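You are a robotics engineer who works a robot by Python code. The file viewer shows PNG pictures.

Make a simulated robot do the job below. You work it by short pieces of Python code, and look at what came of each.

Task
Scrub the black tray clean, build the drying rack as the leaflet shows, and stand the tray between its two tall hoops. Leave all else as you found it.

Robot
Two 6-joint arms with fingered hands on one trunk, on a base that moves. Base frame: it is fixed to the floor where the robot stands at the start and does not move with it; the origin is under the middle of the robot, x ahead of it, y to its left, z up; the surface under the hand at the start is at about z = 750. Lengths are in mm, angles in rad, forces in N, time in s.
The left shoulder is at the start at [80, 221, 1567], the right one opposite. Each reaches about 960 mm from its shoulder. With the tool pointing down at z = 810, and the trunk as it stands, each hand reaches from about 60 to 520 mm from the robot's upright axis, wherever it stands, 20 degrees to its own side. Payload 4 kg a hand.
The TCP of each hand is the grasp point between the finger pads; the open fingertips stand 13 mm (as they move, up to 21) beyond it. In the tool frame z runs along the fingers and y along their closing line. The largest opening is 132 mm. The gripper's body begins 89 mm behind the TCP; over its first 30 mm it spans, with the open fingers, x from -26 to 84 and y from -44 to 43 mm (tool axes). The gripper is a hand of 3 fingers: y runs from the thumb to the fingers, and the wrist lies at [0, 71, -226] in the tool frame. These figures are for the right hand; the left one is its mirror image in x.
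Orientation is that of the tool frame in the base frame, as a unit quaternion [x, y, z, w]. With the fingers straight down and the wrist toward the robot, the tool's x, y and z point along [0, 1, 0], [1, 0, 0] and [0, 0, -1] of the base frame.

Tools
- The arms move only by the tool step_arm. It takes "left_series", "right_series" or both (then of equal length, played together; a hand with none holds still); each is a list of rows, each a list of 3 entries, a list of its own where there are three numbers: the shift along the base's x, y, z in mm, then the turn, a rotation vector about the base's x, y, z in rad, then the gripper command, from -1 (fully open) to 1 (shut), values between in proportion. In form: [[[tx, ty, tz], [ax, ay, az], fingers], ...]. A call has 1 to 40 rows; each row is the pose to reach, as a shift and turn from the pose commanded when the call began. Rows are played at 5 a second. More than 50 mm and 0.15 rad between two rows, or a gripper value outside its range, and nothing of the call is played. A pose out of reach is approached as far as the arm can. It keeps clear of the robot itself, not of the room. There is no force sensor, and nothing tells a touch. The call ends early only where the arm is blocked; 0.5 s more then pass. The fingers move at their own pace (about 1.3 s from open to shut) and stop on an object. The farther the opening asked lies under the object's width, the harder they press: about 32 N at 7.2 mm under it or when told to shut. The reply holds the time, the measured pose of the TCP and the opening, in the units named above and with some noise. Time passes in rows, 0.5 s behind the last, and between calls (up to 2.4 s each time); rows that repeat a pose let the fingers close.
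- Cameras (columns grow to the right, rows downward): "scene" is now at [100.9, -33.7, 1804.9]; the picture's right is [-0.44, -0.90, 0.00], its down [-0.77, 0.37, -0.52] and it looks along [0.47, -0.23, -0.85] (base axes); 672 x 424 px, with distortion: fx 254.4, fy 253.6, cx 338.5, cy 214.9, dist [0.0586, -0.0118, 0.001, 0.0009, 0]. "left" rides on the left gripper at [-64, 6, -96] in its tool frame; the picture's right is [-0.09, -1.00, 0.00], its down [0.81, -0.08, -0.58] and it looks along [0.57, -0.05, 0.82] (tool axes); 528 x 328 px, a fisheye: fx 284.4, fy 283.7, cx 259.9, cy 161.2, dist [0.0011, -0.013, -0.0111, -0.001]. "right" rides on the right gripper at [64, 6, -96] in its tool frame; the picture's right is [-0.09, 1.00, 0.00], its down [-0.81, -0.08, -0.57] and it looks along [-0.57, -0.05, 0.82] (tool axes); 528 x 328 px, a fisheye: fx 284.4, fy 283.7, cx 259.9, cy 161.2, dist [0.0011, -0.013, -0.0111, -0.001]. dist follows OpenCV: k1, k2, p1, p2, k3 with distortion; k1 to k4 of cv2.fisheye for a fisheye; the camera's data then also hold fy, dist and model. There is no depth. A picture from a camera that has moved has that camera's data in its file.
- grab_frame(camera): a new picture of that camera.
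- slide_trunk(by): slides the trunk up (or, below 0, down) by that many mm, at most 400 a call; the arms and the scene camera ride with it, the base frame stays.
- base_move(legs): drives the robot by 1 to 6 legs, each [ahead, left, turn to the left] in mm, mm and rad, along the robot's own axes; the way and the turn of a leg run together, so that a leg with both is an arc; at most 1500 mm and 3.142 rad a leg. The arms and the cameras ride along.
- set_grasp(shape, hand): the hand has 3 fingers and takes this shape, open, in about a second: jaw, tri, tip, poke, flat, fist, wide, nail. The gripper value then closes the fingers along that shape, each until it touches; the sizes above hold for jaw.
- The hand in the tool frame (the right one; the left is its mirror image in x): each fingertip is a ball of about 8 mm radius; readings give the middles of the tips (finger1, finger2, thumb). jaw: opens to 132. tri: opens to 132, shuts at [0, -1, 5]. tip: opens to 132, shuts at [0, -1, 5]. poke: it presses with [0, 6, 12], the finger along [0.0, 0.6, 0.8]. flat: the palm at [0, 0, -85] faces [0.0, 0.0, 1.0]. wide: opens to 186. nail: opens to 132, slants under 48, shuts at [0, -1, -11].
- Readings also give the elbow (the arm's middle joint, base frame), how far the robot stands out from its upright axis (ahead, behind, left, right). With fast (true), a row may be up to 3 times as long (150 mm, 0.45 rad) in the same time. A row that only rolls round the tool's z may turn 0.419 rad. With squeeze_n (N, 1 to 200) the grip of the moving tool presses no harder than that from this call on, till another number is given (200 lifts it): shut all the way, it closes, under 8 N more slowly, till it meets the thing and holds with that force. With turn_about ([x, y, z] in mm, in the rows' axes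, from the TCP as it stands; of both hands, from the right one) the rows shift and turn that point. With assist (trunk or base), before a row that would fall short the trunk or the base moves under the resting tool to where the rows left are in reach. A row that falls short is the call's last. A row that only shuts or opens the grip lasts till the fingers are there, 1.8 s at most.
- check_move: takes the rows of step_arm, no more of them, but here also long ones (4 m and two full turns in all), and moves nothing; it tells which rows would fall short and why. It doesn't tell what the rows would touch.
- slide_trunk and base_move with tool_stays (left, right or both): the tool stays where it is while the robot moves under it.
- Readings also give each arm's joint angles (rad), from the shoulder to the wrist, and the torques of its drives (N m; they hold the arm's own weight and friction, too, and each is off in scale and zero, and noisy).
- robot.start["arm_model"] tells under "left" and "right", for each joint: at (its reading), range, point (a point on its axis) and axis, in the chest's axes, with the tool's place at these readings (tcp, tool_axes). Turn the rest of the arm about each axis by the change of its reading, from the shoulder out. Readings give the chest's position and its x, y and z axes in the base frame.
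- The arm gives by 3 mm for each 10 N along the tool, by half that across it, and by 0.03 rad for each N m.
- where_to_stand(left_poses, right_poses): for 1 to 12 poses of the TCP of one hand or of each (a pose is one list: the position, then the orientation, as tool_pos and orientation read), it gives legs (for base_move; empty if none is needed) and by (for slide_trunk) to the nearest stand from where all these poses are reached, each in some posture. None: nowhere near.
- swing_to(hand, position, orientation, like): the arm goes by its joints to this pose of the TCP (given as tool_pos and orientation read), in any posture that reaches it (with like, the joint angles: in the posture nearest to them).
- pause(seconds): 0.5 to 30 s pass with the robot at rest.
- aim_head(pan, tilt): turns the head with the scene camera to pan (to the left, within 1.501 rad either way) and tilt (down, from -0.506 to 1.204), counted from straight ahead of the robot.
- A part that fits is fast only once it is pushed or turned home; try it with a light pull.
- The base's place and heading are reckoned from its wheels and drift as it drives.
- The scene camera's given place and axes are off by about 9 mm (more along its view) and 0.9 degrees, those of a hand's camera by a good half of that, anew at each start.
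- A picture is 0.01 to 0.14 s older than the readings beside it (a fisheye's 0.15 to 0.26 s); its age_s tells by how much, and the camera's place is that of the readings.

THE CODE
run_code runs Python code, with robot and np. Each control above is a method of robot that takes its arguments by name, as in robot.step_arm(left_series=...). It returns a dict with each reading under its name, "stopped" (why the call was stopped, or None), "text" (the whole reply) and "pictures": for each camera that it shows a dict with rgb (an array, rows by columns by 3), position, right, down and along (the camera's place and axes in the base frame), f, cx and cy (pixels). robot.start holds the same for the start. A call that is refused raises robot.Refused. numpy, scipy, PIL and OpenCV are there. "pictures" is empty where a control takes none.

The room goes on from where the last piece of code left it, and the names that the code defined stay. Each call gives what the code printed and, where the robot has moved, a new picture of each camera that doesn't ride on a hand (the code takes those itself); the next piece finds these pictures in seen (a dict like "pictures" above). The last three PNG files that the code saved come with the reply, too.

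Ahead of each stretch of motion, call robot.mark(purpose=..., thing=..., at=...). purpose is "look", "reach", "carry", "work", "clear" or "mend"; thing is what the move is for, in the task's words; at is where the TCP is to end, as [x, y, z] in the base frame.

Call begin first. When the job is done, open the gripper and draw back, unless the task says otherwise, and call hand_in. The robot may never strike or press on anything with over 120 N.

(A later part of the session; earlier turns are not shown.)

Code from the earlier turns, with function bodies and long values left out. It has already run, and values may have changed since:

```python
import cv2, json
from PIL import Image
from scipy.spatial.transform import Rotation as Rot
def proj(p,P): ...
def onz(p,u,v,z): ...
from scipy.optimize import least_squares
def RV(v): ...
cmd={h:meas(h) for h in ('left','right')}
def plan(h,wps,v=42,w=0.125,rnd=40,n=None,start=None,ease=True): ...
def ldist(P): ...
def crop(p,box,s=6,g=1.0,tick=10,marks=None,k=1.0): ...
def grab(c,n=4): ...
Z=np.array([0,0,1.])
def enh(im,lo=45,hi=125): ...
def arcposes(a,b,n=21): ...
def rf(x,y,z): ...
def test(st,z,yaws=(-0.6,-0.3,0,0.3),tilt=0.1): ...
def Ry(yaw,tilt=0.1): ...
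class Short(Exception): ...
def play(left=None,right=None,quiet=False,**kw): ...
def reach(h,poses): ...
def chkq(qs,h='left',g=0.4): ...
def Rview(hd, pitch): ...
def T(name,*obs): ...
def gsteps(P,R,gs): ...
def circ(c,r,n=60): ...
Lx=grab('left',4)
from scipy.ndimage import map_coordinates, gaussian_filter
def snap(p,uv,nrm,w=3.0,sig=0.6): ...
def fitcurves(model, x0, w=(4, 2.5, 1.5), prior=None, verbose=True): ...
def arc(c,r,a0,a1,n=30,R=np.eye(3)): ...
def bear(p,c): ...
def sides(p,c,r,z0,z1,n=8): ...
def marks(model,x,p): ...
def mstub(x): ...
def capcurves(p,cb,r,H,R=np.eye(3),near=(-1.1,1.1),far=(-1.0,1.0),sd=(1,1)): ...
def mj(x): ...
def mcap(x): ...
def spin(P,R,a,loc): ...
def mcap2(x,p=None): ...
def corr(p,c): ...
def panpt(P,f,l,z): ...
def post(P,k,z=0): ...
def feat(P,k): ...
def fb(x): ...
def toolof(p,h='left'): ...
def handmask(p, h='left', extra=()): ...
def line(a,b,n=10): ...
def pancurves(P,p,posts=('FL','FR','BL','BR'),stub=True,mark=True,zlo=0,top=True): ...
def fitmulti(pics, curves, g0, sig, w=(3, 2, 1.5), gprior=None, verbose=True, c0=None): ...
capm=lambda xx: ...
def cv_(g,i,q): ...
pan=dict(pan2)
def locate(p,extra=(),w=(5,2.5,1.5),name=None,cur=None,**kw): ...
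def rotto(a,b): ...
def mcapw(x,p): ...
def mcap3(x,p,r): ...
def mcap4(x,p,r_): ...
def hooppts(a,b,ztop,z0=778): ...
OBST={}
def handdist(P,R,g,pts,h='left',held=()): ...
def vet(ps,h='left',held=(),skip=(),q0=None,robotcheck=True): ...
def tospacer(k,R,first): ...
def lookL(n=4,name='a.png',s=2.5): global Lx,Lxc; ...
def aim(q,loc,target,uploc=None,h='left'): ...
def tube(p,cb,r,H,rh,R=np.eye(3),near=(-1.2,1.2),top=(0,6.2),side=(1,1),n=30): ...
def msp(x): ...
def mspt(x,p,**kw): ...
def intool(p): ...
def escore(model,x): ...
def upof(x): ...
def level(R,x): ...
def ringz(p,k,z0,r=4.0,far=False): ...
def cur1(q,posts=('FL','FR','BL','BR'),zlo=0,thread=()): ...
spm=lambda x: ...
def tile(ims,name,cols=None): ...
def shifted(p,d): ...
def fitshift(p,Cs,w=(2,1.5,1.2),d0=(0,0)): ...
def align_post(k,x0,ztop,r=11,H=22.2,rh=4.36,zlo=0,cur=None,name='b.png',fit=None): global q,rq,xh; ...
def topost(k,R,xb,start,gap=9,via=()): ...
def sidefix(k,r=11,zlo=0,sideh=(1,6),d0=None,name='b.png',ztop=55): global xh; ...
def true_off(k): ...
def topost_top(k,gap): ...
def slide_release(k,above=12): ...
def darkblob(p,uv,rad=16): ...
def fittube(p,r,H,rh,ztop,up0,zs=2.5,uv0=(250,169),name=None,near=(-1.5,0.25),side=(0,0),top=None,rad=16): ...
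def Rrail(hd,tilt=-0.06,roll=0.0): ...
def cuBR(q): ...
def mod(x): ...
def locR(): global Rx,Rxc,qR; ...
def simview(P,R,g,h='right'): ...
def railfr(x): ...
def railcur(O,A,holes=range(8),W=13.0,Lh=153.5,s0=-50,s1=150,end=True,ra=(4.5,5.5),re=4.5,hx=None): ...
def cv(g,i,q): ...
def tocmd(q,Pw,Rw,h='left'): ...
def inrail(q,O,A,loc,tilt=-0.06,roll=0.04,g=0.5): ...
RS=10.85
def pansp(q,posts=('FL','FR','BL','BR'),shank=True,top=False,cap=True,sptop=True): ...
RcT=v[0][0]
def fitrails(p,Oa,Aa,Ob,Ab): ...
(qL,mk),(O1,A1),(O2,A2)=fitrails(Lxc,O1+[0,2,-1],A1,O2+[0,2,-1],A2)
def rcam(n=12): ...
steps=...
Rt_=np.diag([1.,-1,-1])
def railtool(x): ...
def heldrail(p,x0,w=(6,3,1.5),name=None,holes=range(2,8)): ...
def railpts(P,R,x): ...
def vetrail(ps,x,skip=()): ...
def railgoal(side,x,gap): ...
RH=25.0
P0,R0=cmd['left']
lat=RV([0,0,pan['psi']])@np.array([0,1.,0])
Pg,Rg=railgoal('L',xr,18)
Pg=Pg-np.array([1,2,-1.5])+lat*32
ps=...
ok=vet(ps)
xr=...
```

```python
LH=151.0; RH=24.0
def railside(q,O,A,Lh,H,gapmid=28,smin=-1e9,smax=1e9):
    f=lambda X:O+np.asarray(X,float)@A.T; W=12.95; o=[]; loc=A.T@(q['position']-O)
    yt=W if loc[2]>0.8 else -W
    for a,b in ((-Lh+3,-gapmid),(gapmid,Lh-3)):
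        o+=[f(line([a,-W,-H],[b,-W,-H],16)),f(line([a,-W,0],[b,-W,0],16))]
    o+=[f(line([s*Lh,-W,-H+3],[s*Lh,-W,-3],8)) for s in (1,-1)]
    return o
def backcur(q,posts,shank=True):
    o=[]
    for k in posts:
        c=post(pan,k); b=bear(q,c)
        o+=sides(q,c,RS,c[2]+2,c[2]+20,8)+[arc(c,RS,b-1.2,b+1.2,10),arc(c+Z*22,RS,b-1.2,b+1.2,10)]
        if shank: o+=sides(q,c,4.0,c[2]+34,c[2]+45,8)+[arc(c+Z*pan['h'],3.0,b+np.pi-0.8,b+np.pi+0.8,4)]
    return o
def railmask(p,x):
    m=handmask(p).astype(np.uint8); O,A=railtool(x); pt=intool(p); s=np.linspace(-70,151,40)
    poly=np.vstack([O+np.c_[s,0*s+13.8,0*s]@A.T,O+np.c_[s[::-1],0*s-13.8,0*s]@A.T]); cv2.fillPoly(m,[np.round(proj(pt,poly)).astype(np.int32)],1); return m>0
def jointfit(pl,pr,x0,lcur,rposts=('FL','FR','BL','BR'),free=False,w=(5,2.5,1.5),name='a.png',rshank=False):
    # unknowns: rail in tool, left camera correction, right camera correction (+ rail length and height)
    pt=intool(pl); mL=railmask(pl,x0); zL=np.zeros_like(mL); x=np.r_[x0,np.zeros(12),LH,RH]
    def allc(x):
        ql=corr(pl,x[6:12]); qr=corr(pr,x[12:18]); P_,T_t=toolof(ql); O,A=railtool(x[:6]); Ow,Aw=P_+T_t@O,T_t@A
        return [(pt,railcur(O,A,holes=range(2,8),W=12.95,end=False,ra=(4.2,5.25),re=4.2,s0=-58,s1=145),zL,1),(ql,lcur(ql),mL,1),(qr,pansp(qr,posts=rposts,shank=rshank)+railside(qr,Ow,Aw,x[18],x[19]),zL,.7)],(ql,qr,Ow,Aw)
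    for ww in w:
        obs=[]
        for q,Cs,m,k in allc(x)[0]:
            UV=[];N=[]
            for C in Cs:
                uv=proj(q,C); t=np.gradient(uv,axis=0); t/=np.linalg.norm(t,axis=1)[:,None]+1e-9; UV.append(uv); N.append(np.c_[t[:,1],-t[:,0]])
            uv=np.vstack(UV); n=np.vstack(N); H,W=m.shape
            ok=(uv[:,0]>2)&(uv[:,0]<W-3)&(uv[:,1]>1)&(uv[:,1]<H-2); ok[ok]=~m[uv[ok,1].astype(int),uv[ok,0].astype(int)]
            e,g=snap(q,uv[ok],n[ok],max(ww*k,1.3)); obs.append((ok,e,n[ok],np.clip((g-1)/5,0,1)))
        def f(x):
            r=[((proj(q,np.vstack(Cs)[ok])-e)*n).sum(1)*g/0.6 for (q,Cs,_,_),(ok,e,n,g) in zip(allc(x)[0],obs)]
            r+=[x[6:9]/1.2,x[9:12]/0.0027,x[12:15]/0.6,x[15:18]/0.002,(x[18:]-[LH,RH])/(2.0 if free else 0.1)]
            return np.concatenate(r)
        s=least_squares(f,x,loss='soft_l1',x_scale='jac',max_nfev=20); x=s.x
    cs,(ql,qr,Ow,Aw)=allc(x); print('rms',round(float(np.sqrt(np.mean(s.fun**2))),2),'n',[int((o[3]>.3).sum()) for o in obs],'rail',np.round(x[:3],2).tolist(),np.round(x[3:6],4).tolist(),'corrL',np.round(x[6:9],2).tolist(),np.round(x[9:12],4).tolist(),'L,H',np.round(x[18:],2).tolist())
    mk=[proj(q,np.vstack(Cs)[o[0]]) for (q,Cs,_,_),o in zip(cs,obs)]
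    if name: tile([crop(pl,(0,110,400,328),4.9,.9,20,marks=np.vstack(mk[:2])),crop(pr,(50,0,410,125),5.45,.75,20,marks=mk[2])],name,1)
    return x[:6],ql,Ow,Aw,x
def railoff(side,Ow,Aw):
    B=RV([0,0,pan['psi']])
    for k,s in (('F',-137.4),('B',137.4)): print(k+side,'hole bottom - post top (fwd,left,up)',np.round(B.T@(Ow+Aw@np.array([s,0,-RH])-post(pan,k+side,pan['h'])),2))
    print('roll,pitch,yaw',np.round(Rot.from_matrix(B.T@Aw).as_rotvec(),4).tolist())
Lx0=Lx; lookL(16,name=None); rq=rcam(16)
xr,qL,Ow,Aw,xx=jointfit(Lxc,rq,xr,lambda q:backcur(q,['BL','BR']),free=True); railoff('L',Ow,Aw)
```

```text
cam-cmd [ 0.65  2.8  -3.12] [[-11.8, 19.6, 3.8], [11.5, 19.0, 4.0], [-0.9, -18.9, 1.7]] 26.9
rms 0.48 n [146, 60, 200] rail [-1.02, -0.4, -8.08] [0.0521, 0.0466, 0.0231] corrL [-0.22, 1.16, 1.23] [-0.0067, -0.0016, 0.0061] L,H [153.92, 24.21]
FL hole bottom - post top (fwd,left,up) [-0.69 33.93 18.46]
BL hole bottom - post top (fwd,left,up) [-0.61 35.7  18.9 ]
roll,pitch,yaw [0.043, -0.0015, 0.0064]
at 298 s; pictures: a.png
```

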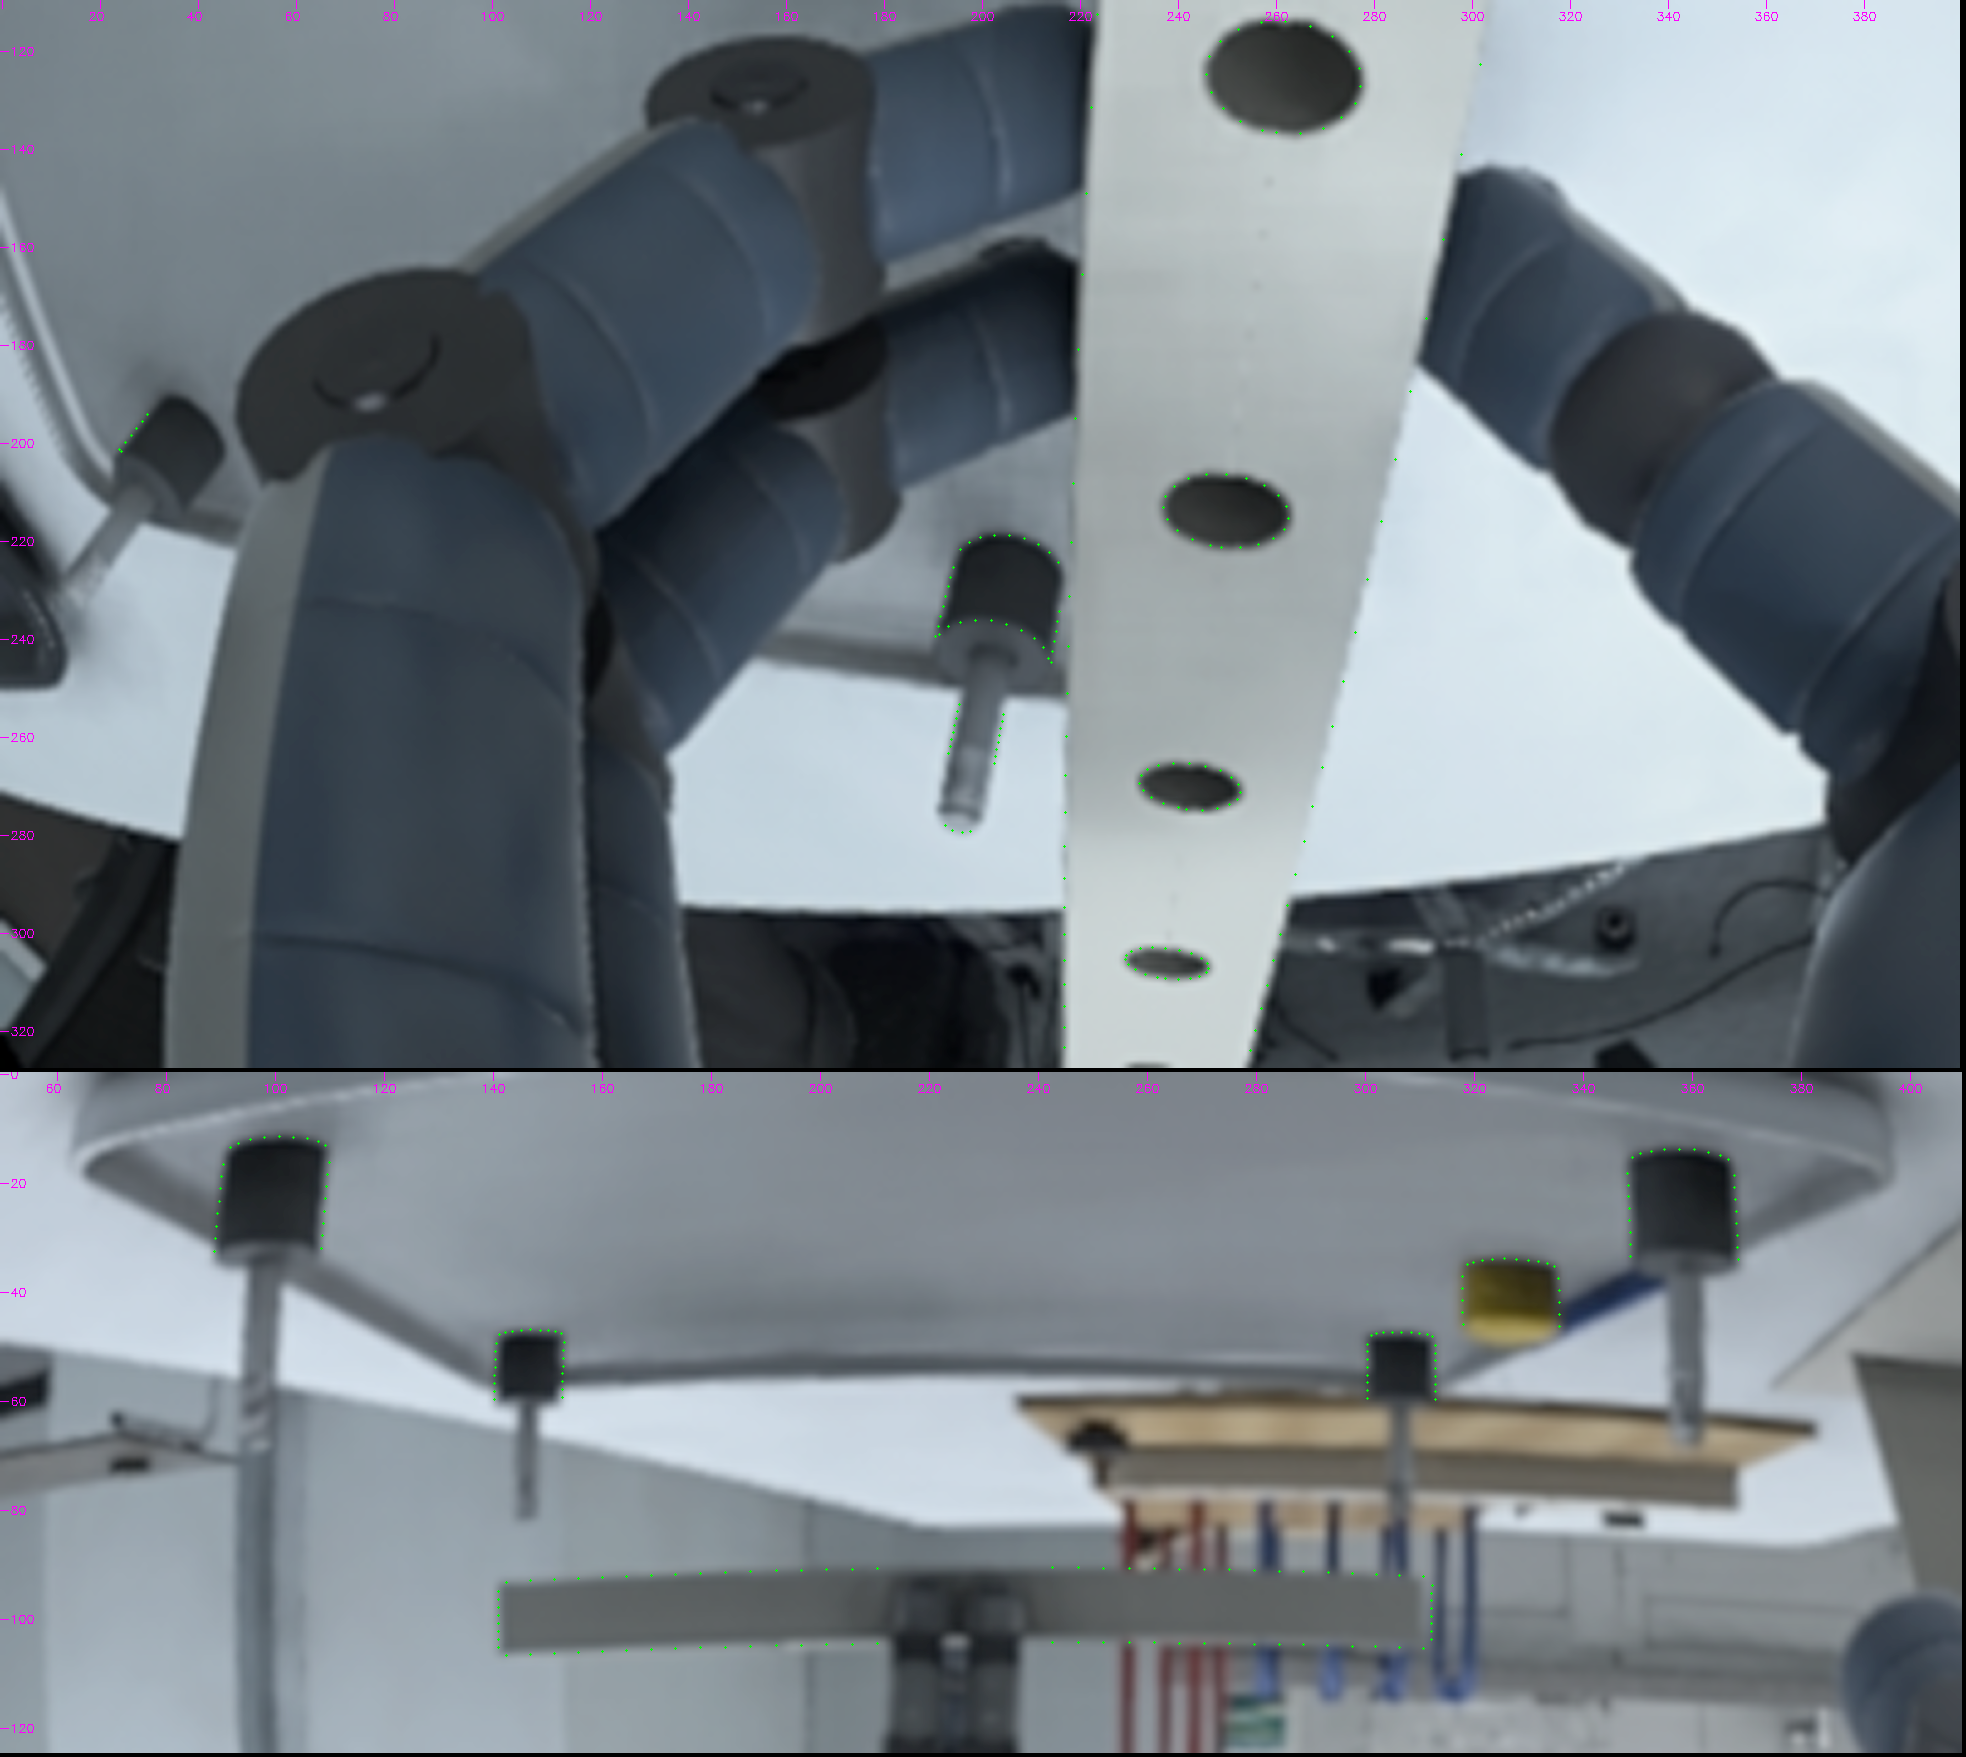

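```python
def railmask(p,x):
    m=cv2.erode(handmask(p).astype(np.uint8),np.ones((3,3),np.uint8)); m[:,:46]=0; m[:,500:]=0
    O,A=railtool(x); pt=intool(p); s=np.linspace(-70,151,40)
    poly=np.vstack([O+np.c_[s,0*s+13.8,0*s]@A.T,O+np.c_[s[::-1],0*s-13.8,0*s]@A.T]); cv2.fillPoly(m,[np.round(proj(pt,poly)).astype(np.int32)],1); return m>0
LH=152.5; RH=24.1
xr,qL,Ow,Aw,xx=jointfit(Lxc,rq,xr,lambda q:backcur(q,['BL','BR']),free=True,w=(4,1.6,1.3,1.3)); railoff('L',Ow,Aw)
tile([crop(Lx,(235,0,325,40),10,.8,10),crop(rq,(295,80,325,115),20,.8,5),crop(rq,(130,80,160,115),20,.8,5)],'b.png',3)
```

```text
rms 0.45 n [146, 110, 200] rail [-1.01, -0.4, -8.08] [0.0549, 0.0467, 0.0231] corrL [-0.25, 0.73, 1.29] [-0.0036, -0.0019, 0.0059] L,H [153.88, 24.19]
FL hole bottom - post top (fwd,left,up) [-0.67 33.94 18.45]
BL hole bottom - post top (fwd,left,up) [-0.58 35.63 18.83]
roll,pitch,yaw [0.049, -0.0012, 0.0062]
at 298 s; pictures: a.png, b.png
```

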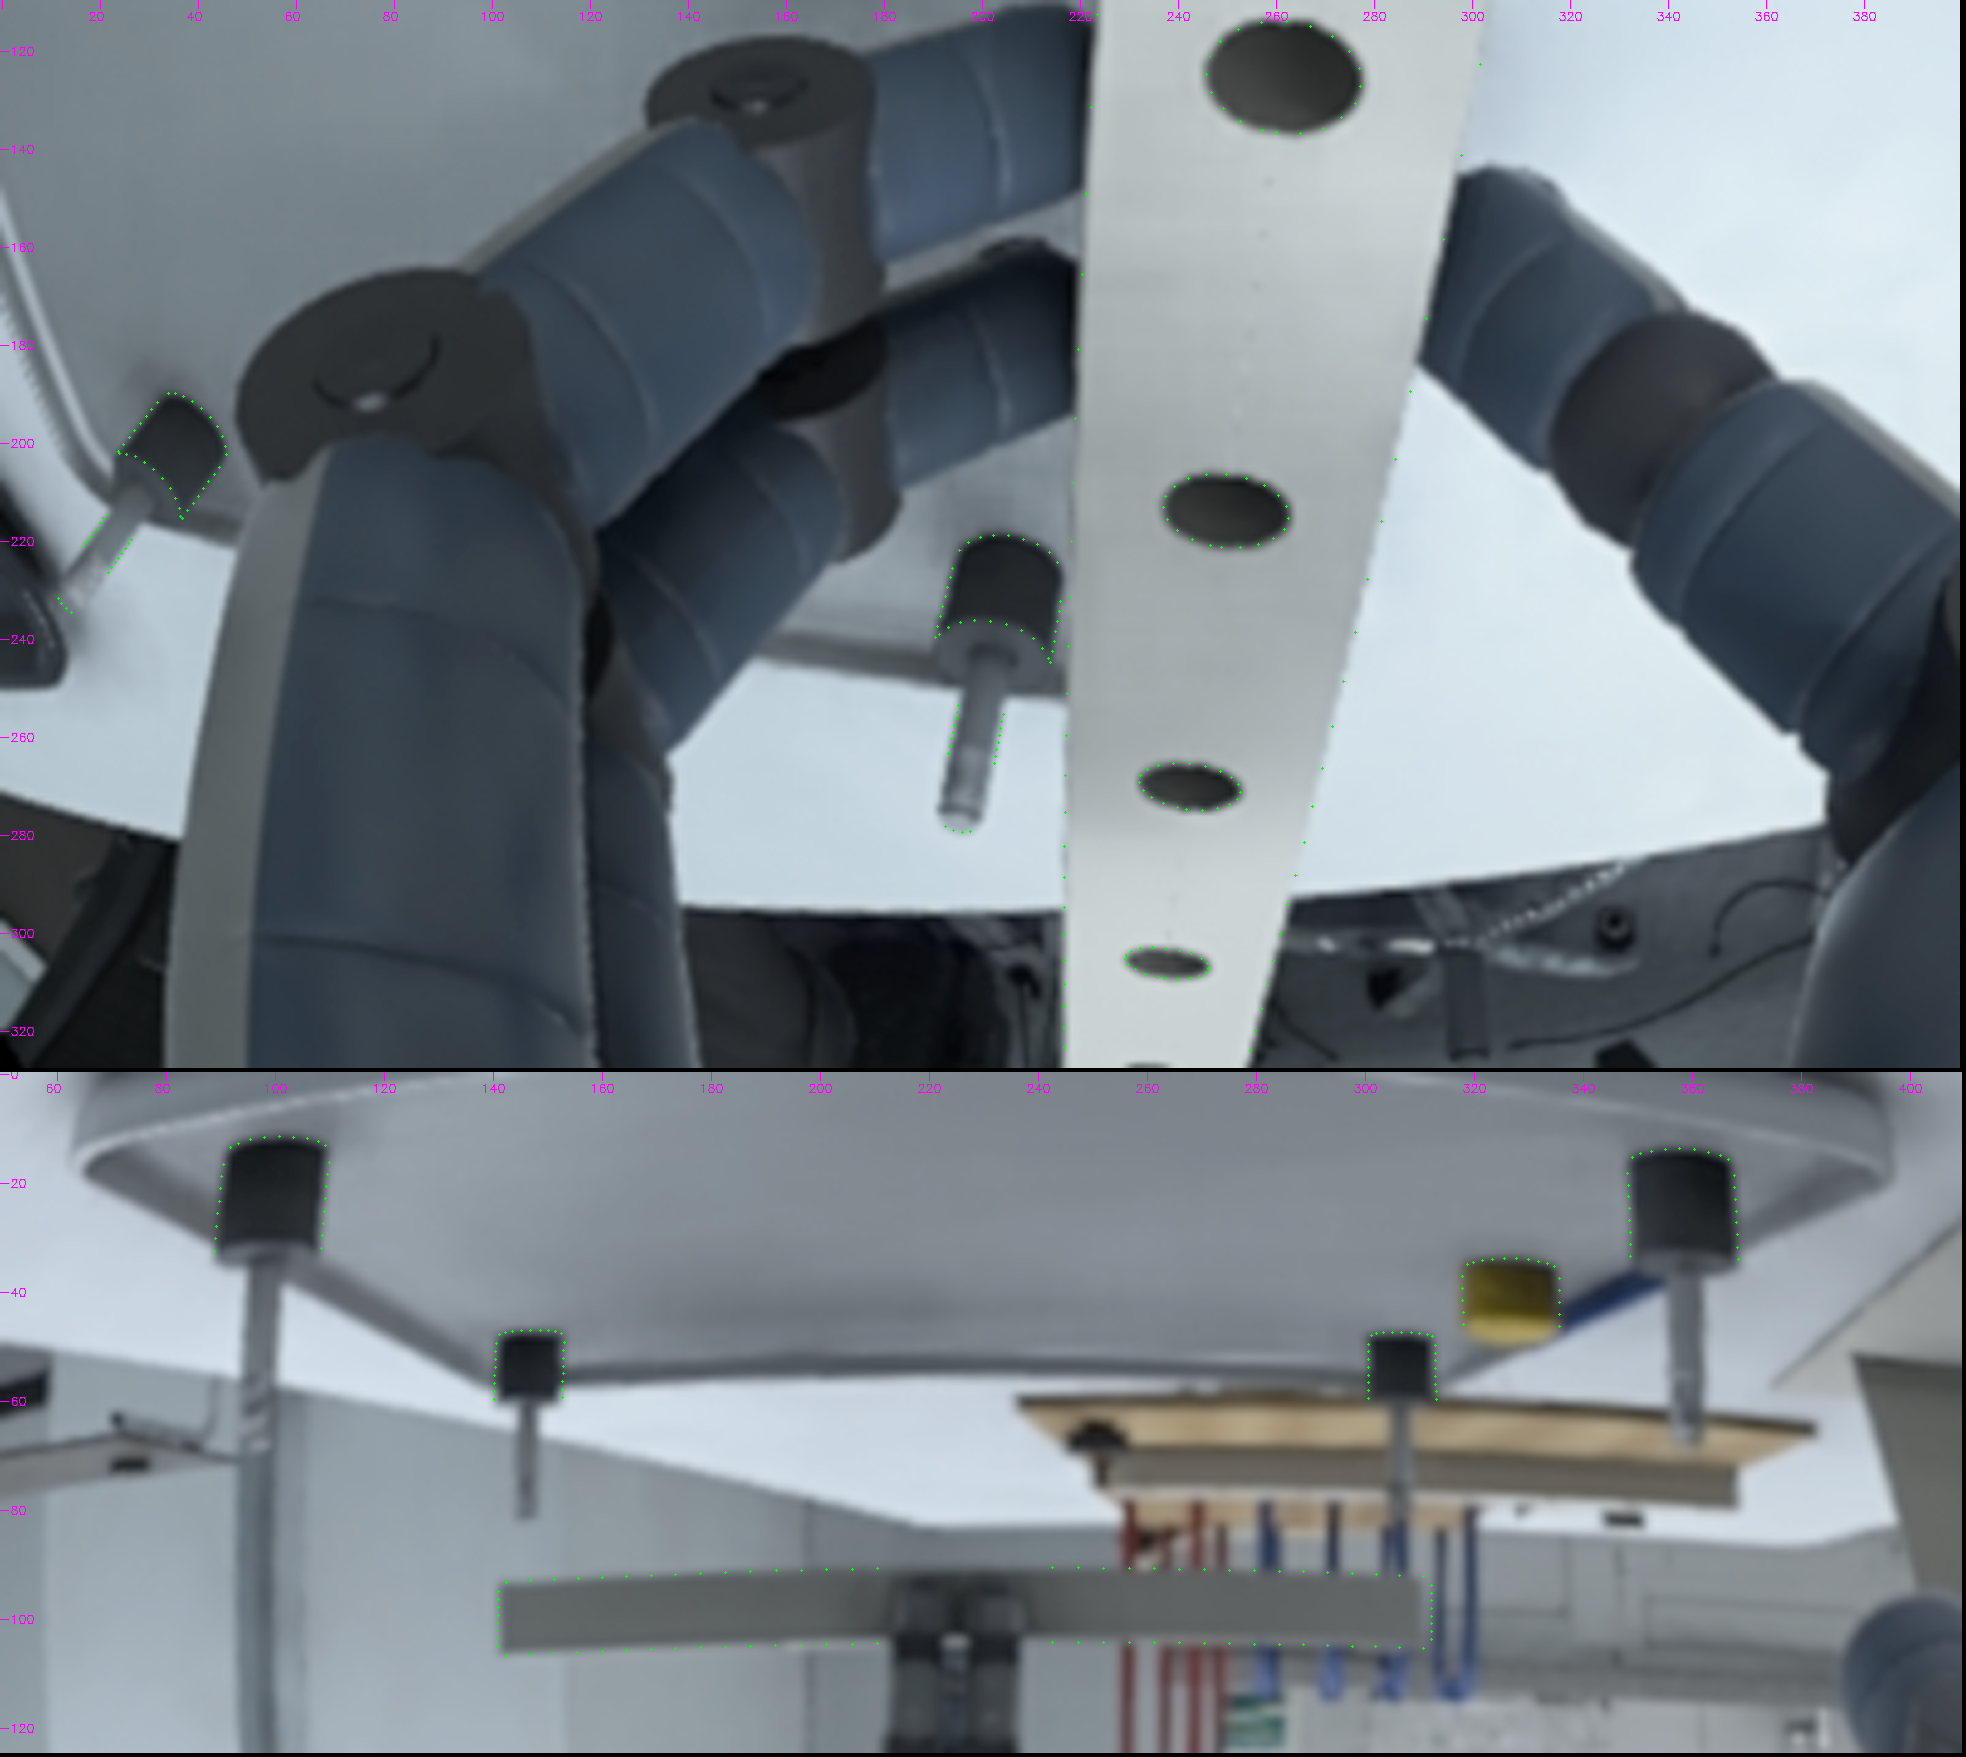

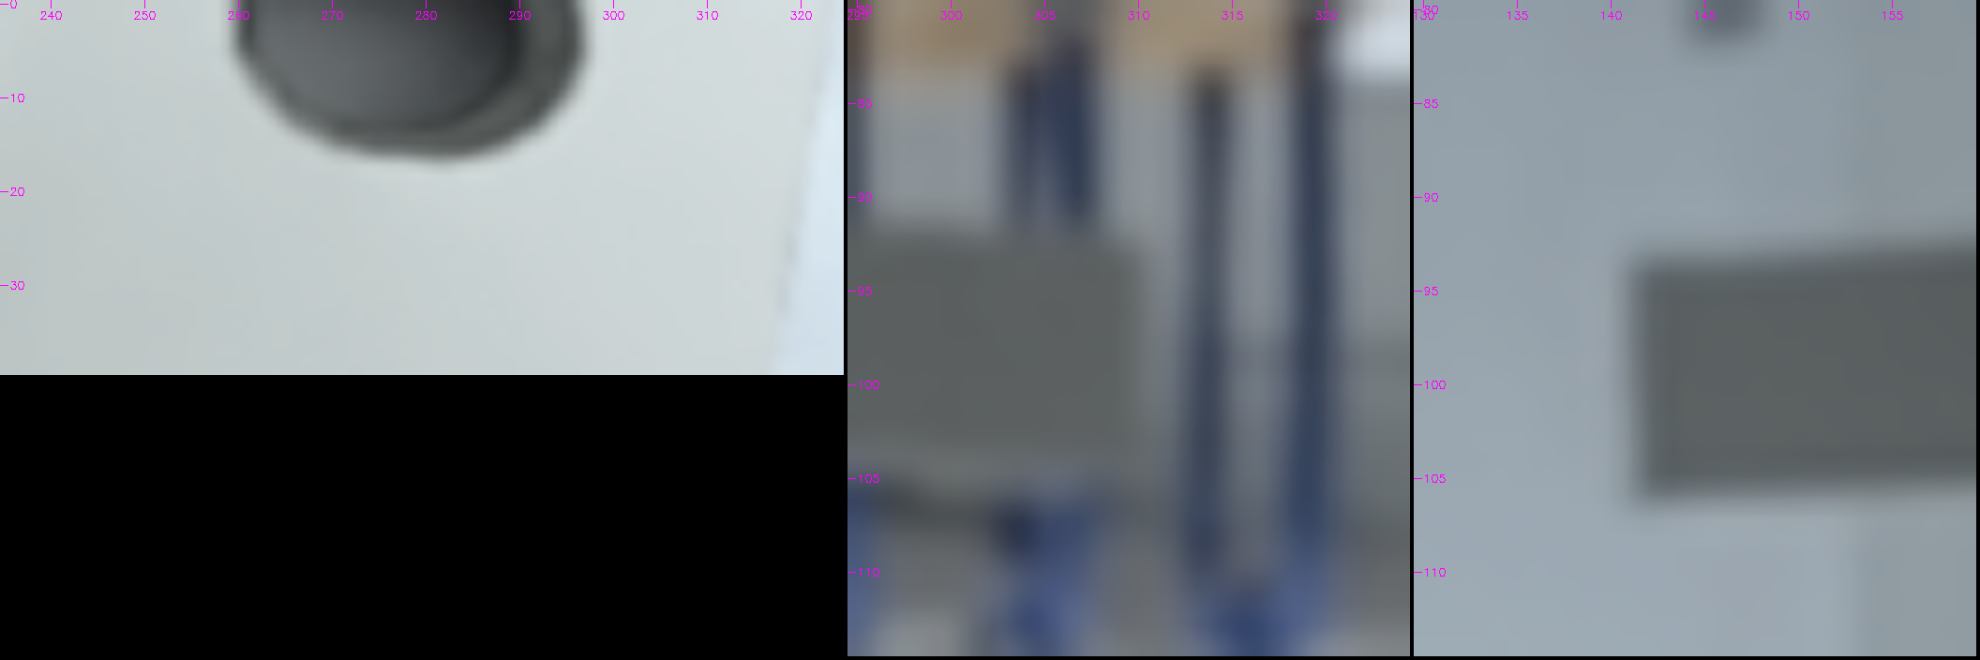

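```python
def railaim(q,x,side,gap,pitch=0.0,d=(0,0),yaw=0.0,roll=0.0):
    B=RV([0,0,pan['psi']]); C=(post(pan,'F'+side)+post(pan,'B'+side))/2+Z*(pan['h']+gap)+B@np.array([d[0],d[1],0]); O,A=railtool(x)
    Aw=B@RV([0,0,yaw])@RV([0,pitch,0])@RV([roll,0,0]); Rw=Aw@A.T
    return tocmd(q,C+Aw@np.array([0,0,RH])-Rw@O,Rw)
LH=152.6
qL['cmd']=Lxc['cmd']; q_off=qL; Lx_off=Lxc
xu=xr.copy(); xu[3]=0.038
Pg,Rg=railaim(qL,xu,'L',5,0.012,d=(-0.4,0))
ps=plan('left',[(Pg+Z*5+lat*6,Rg),(Pg,Rg)],v=16,rnd=8)
if vet(ps):
    play(left=ps); lookL(16,name=None); rq=rcam(16)
    Lp=corr(Lxc,xx[6:12]*0.6); Lp['cmd']=Lxc['cmd']
    xr,qL,Ow,Aw,xx2=jointfit(Lp,rq,xr,lambda q:backcur(q,['BR']),w=(4,1.6,1.3)); railoff('L',Ow,Aw)
    Image.fromarray(crop(Lx,(0,0,528,328),3,.9,20)).save('b.png')
```

```text
left rows 4 worst err 0.0 max jump 0.03 end [-0.06 -0.01  0.    1.28 -0.65 -1.47 -1.32] min [-0.06 -0.04  0.    1.28 -0.69 -1.47 -1.37] max [ 0.   -0.01  0.    1.34 -0.65 -1.46 -1.32]
  leaf 94 arms 262 {} every row is in reach
left t 299.3 pos [848.5 206.6 837.5] err [-1.4   1.18 -2.09] rot [-0.0, -0.007, 0.004] gap 26.9 q [-0.06 -0.03  0.    1.29 -0.66 -1.46 -1.31] tq [-0.57  6.49  0.47  4.84 -0.55 -0.12 -0.05]
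cam-cmd [ 0.36  2.6  -1.67] [[-11.8, 19.6, 3.8], [11.5, 19.0, 4.0], [-0.9, -18.9, 1.7]] 26.9
rms 0.5 n [146, 21, 200] rail [-0.97, -0.39, -7.94] [0.0306, 0.0492, 0.0238] corrL [-0.17, -2.45, -1.06] [-0.0046, 0.0033, 0.0037] L,H [152.63, 24.06]
FL hole bottom - post top (fwd,left,up) [-0.42 -3.49  5.79]
BL hole bottom - post top (fwd,left,up) [-0.34 -3.4   3.28]
roll,pitch,yaw [-0.008, 0.0092, 0.0004]
at 299 s; pictures: scene, a.png, b.png
```

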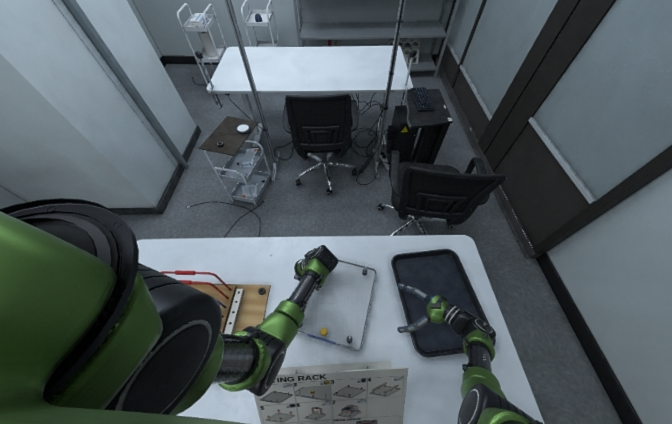

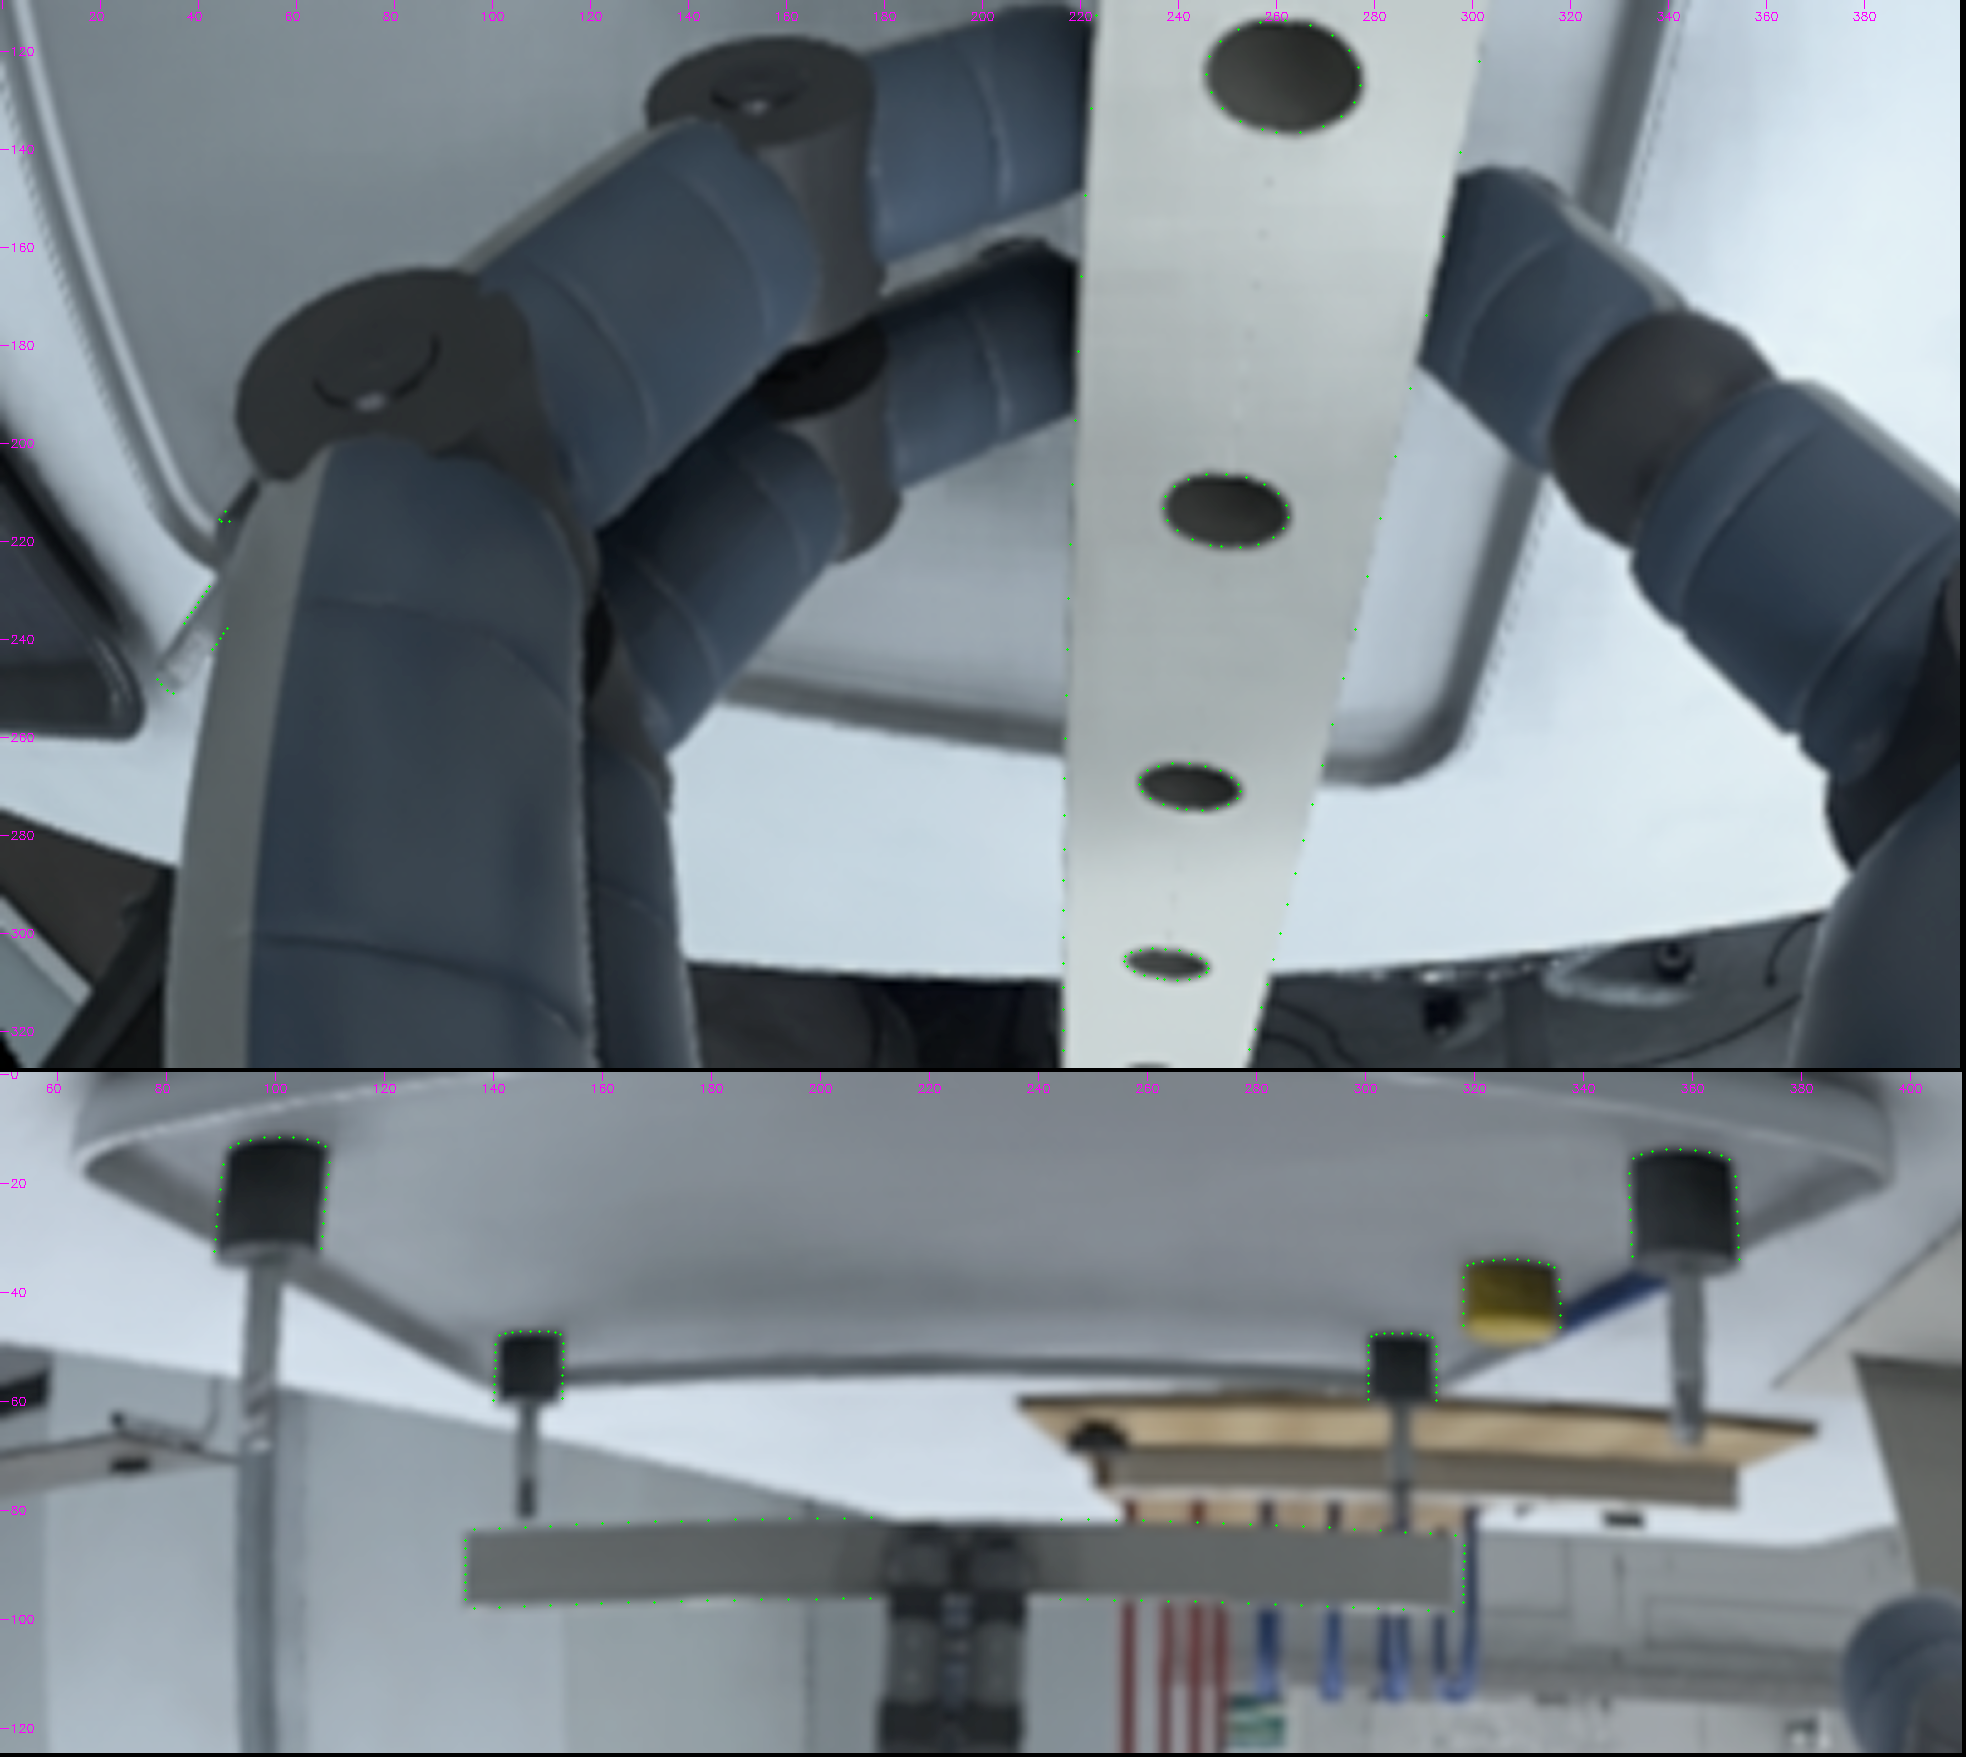

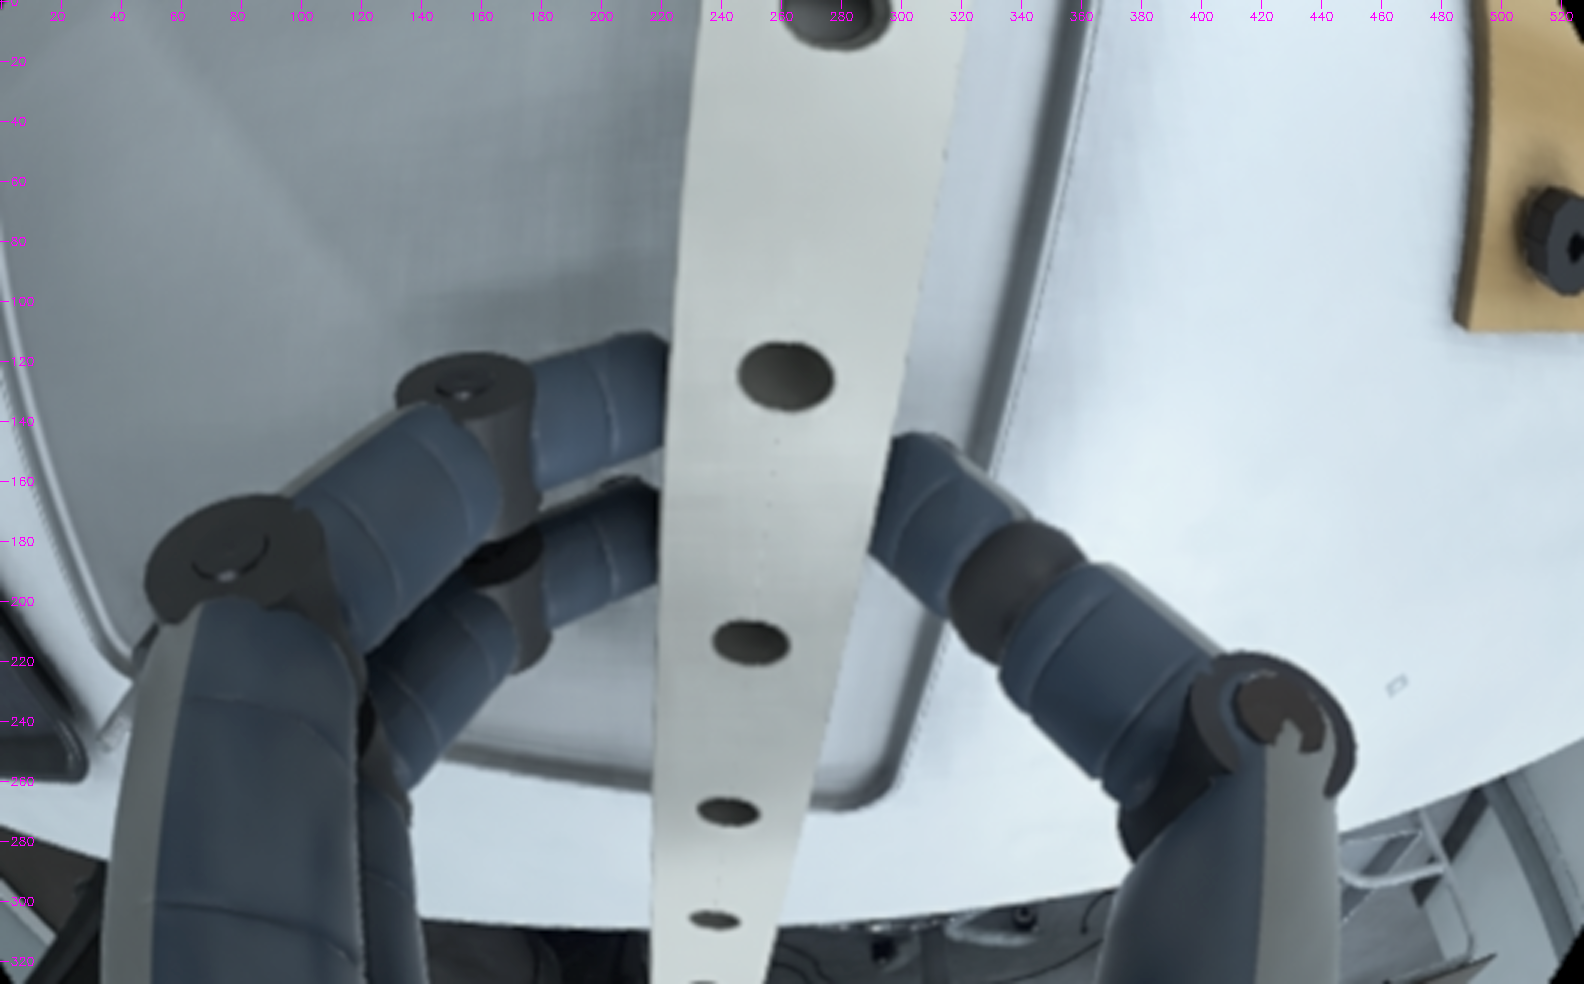

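```python
def patchset(pa,patches):
    out=[]; ga=gaussian_filter(pa['rgb'].astype(float).mean(2),0.7)
    for (u0,v0,u1,v1,z) in patches:
        U,V=np.meshgrid(np.arange(u0,u1+1),np.arange(v0,v1+1)); U=U.ravel(); V=V.ravel()
        X=np.array([onz(pa,u,v,z) for u,v in zip(U,V)]); a=ga[V,U]; out.append((X,(a-a.mean())/a.std()))
    return out
def track(PS,pb,sig=(1.5,0.004),c0=None,verbose=True):
    c=np.zeros(6) if c0 is None else np.array(c0,float)
    for sg in (1.6,0.7):
        gb=gaussian_filter(pb['rgb'].astype(float).mean(2),sg)
        def res(c):
            q=corr(pb,c); r=[]
            for X,a in PS:
                uv=proj(q,X); b=map_coordinates(gb,[uv[:,1],uv[:,0]],order=1,mode='nearest'); r.append(((b-b.mean())/b.std()-a)/np.sqrt(len(a))*14)
            return r
        s=least_squares(lambda c:np.r_[np.concatenate(res(c)),c[:3]/sig[0],c[3:]/sig[1]],c,x_scale=[1,1,1,.004,.004,.004],diff_step=None,max_nfev=30); c=s.x
    if verbose: print('track',np.round(c[:3],2).tolist(),np.round(c[3:],4).tolist(),'res',[round(float(np.linalg.norm(r)/14),2) for r in res(c)],'sd',np.round(np.sqrt(np.diag(np.linalg.inv(s.jac.T@s.jac))),4).tolist())
    q=corr(pb,c); return q,c
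PS=patchset(q_off,[(436,78,458,100,756),(437,10,452,60,755),(425,209,438,221,750),(2,160,14,185,767),(12,190,21,206,767),(162,234,184,252,765),(150,290,210,300,750),(275,286,330,293,750),(478,236,520,252,750),(321,294,336,305,60),(292,299,308,313,60)])
Lp=corr(Lxc,xx[6:12]); Lp['cmd']=Lxc['cmd']
qL,c_=track(PS,Lp)
def railnow(q,x):
    P_,T_t=toolof(q); O,A=railtool(x); return P_+T_t@O,T_t@A
xu=xr.copy(); xu[3]=0.038
railoff('L',*railnow(qL,xu))
Ow,Aw=railnow(qL,xu)
# rim edges in pan coordinates
B=RV([0,0,pan['psi']]); o_=panpt(pan,0,0,0)
for nm,pts in dict(outer=[(366,10),(358,45),(350,80),(340,118),(332,147),(313,212),(302,250)]).items():
    for u,v in pts:
        e,gq=snap(qL,np.array([[u,v]],float),np.array([[1.,0.25]])/1.03,2.5); print(np.round(e[0],1),round(float(gq[0]),1),B.T@(onz(qL,*e[0],767)-o_))
mk=[u for C in railside(rq,Ow,Aw,LH,RH)+pansp(rq) for u in proj(rq,C)]
tile([crop(rq,(125,40,165,105),14,.8,5,marks=mk),crop(rq,(290,40,330,105),14,.8,5,marks=mk),crop(qL,(0,180,70,270),10,.9,10,marks=[u for C in backcur(qL,['BR']) for u in proj(qL,C)])],'b.png',3)
Image.fromarray(crop(qL,(260,0,400,280),6,1,10)).save('a.png')
```

```text
track [3.36, -1.86, -0.91] [-0.0033, 0.0049, -0.0058] res [0.49, 0.23, 1.12, 0.1, 0.15, 0.64, 0.9, 0.28, 0.54, 0.78, 0.57] sd [0.213, 0.3458, 0.1169, 0.0007, 0.0004, 0.0005]
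FL hole bottom - post top (fwd,left,up) [ 2.71 -1.24  6.53]
BL hole bottom - post top (fwd,left,up) [ 2.78 -3.16  3.78]
roll,pitch,yaw [-0.0009, 0.01, -0.007]
[365.6   9.9] 44.9 [ 73.72 150.12   8.59]
[355.7  44.4] 41.6 [ 95.72 148.04   8.59]
[348.   79.5] 49.0 [118.04 147.86   8.59]
[338.9 117.7] 52.2 [143.83 147.81   8.59]
[331.5 146.9] 54.9 [165.31 147.82   8.59]
[313.1 212. ] 66.9 [223.72 147.84   8.59]
[301.2 249.8] 66.7 [269.34 147.85   8.59]
at 299 s; pictures: b.png, a.png
```

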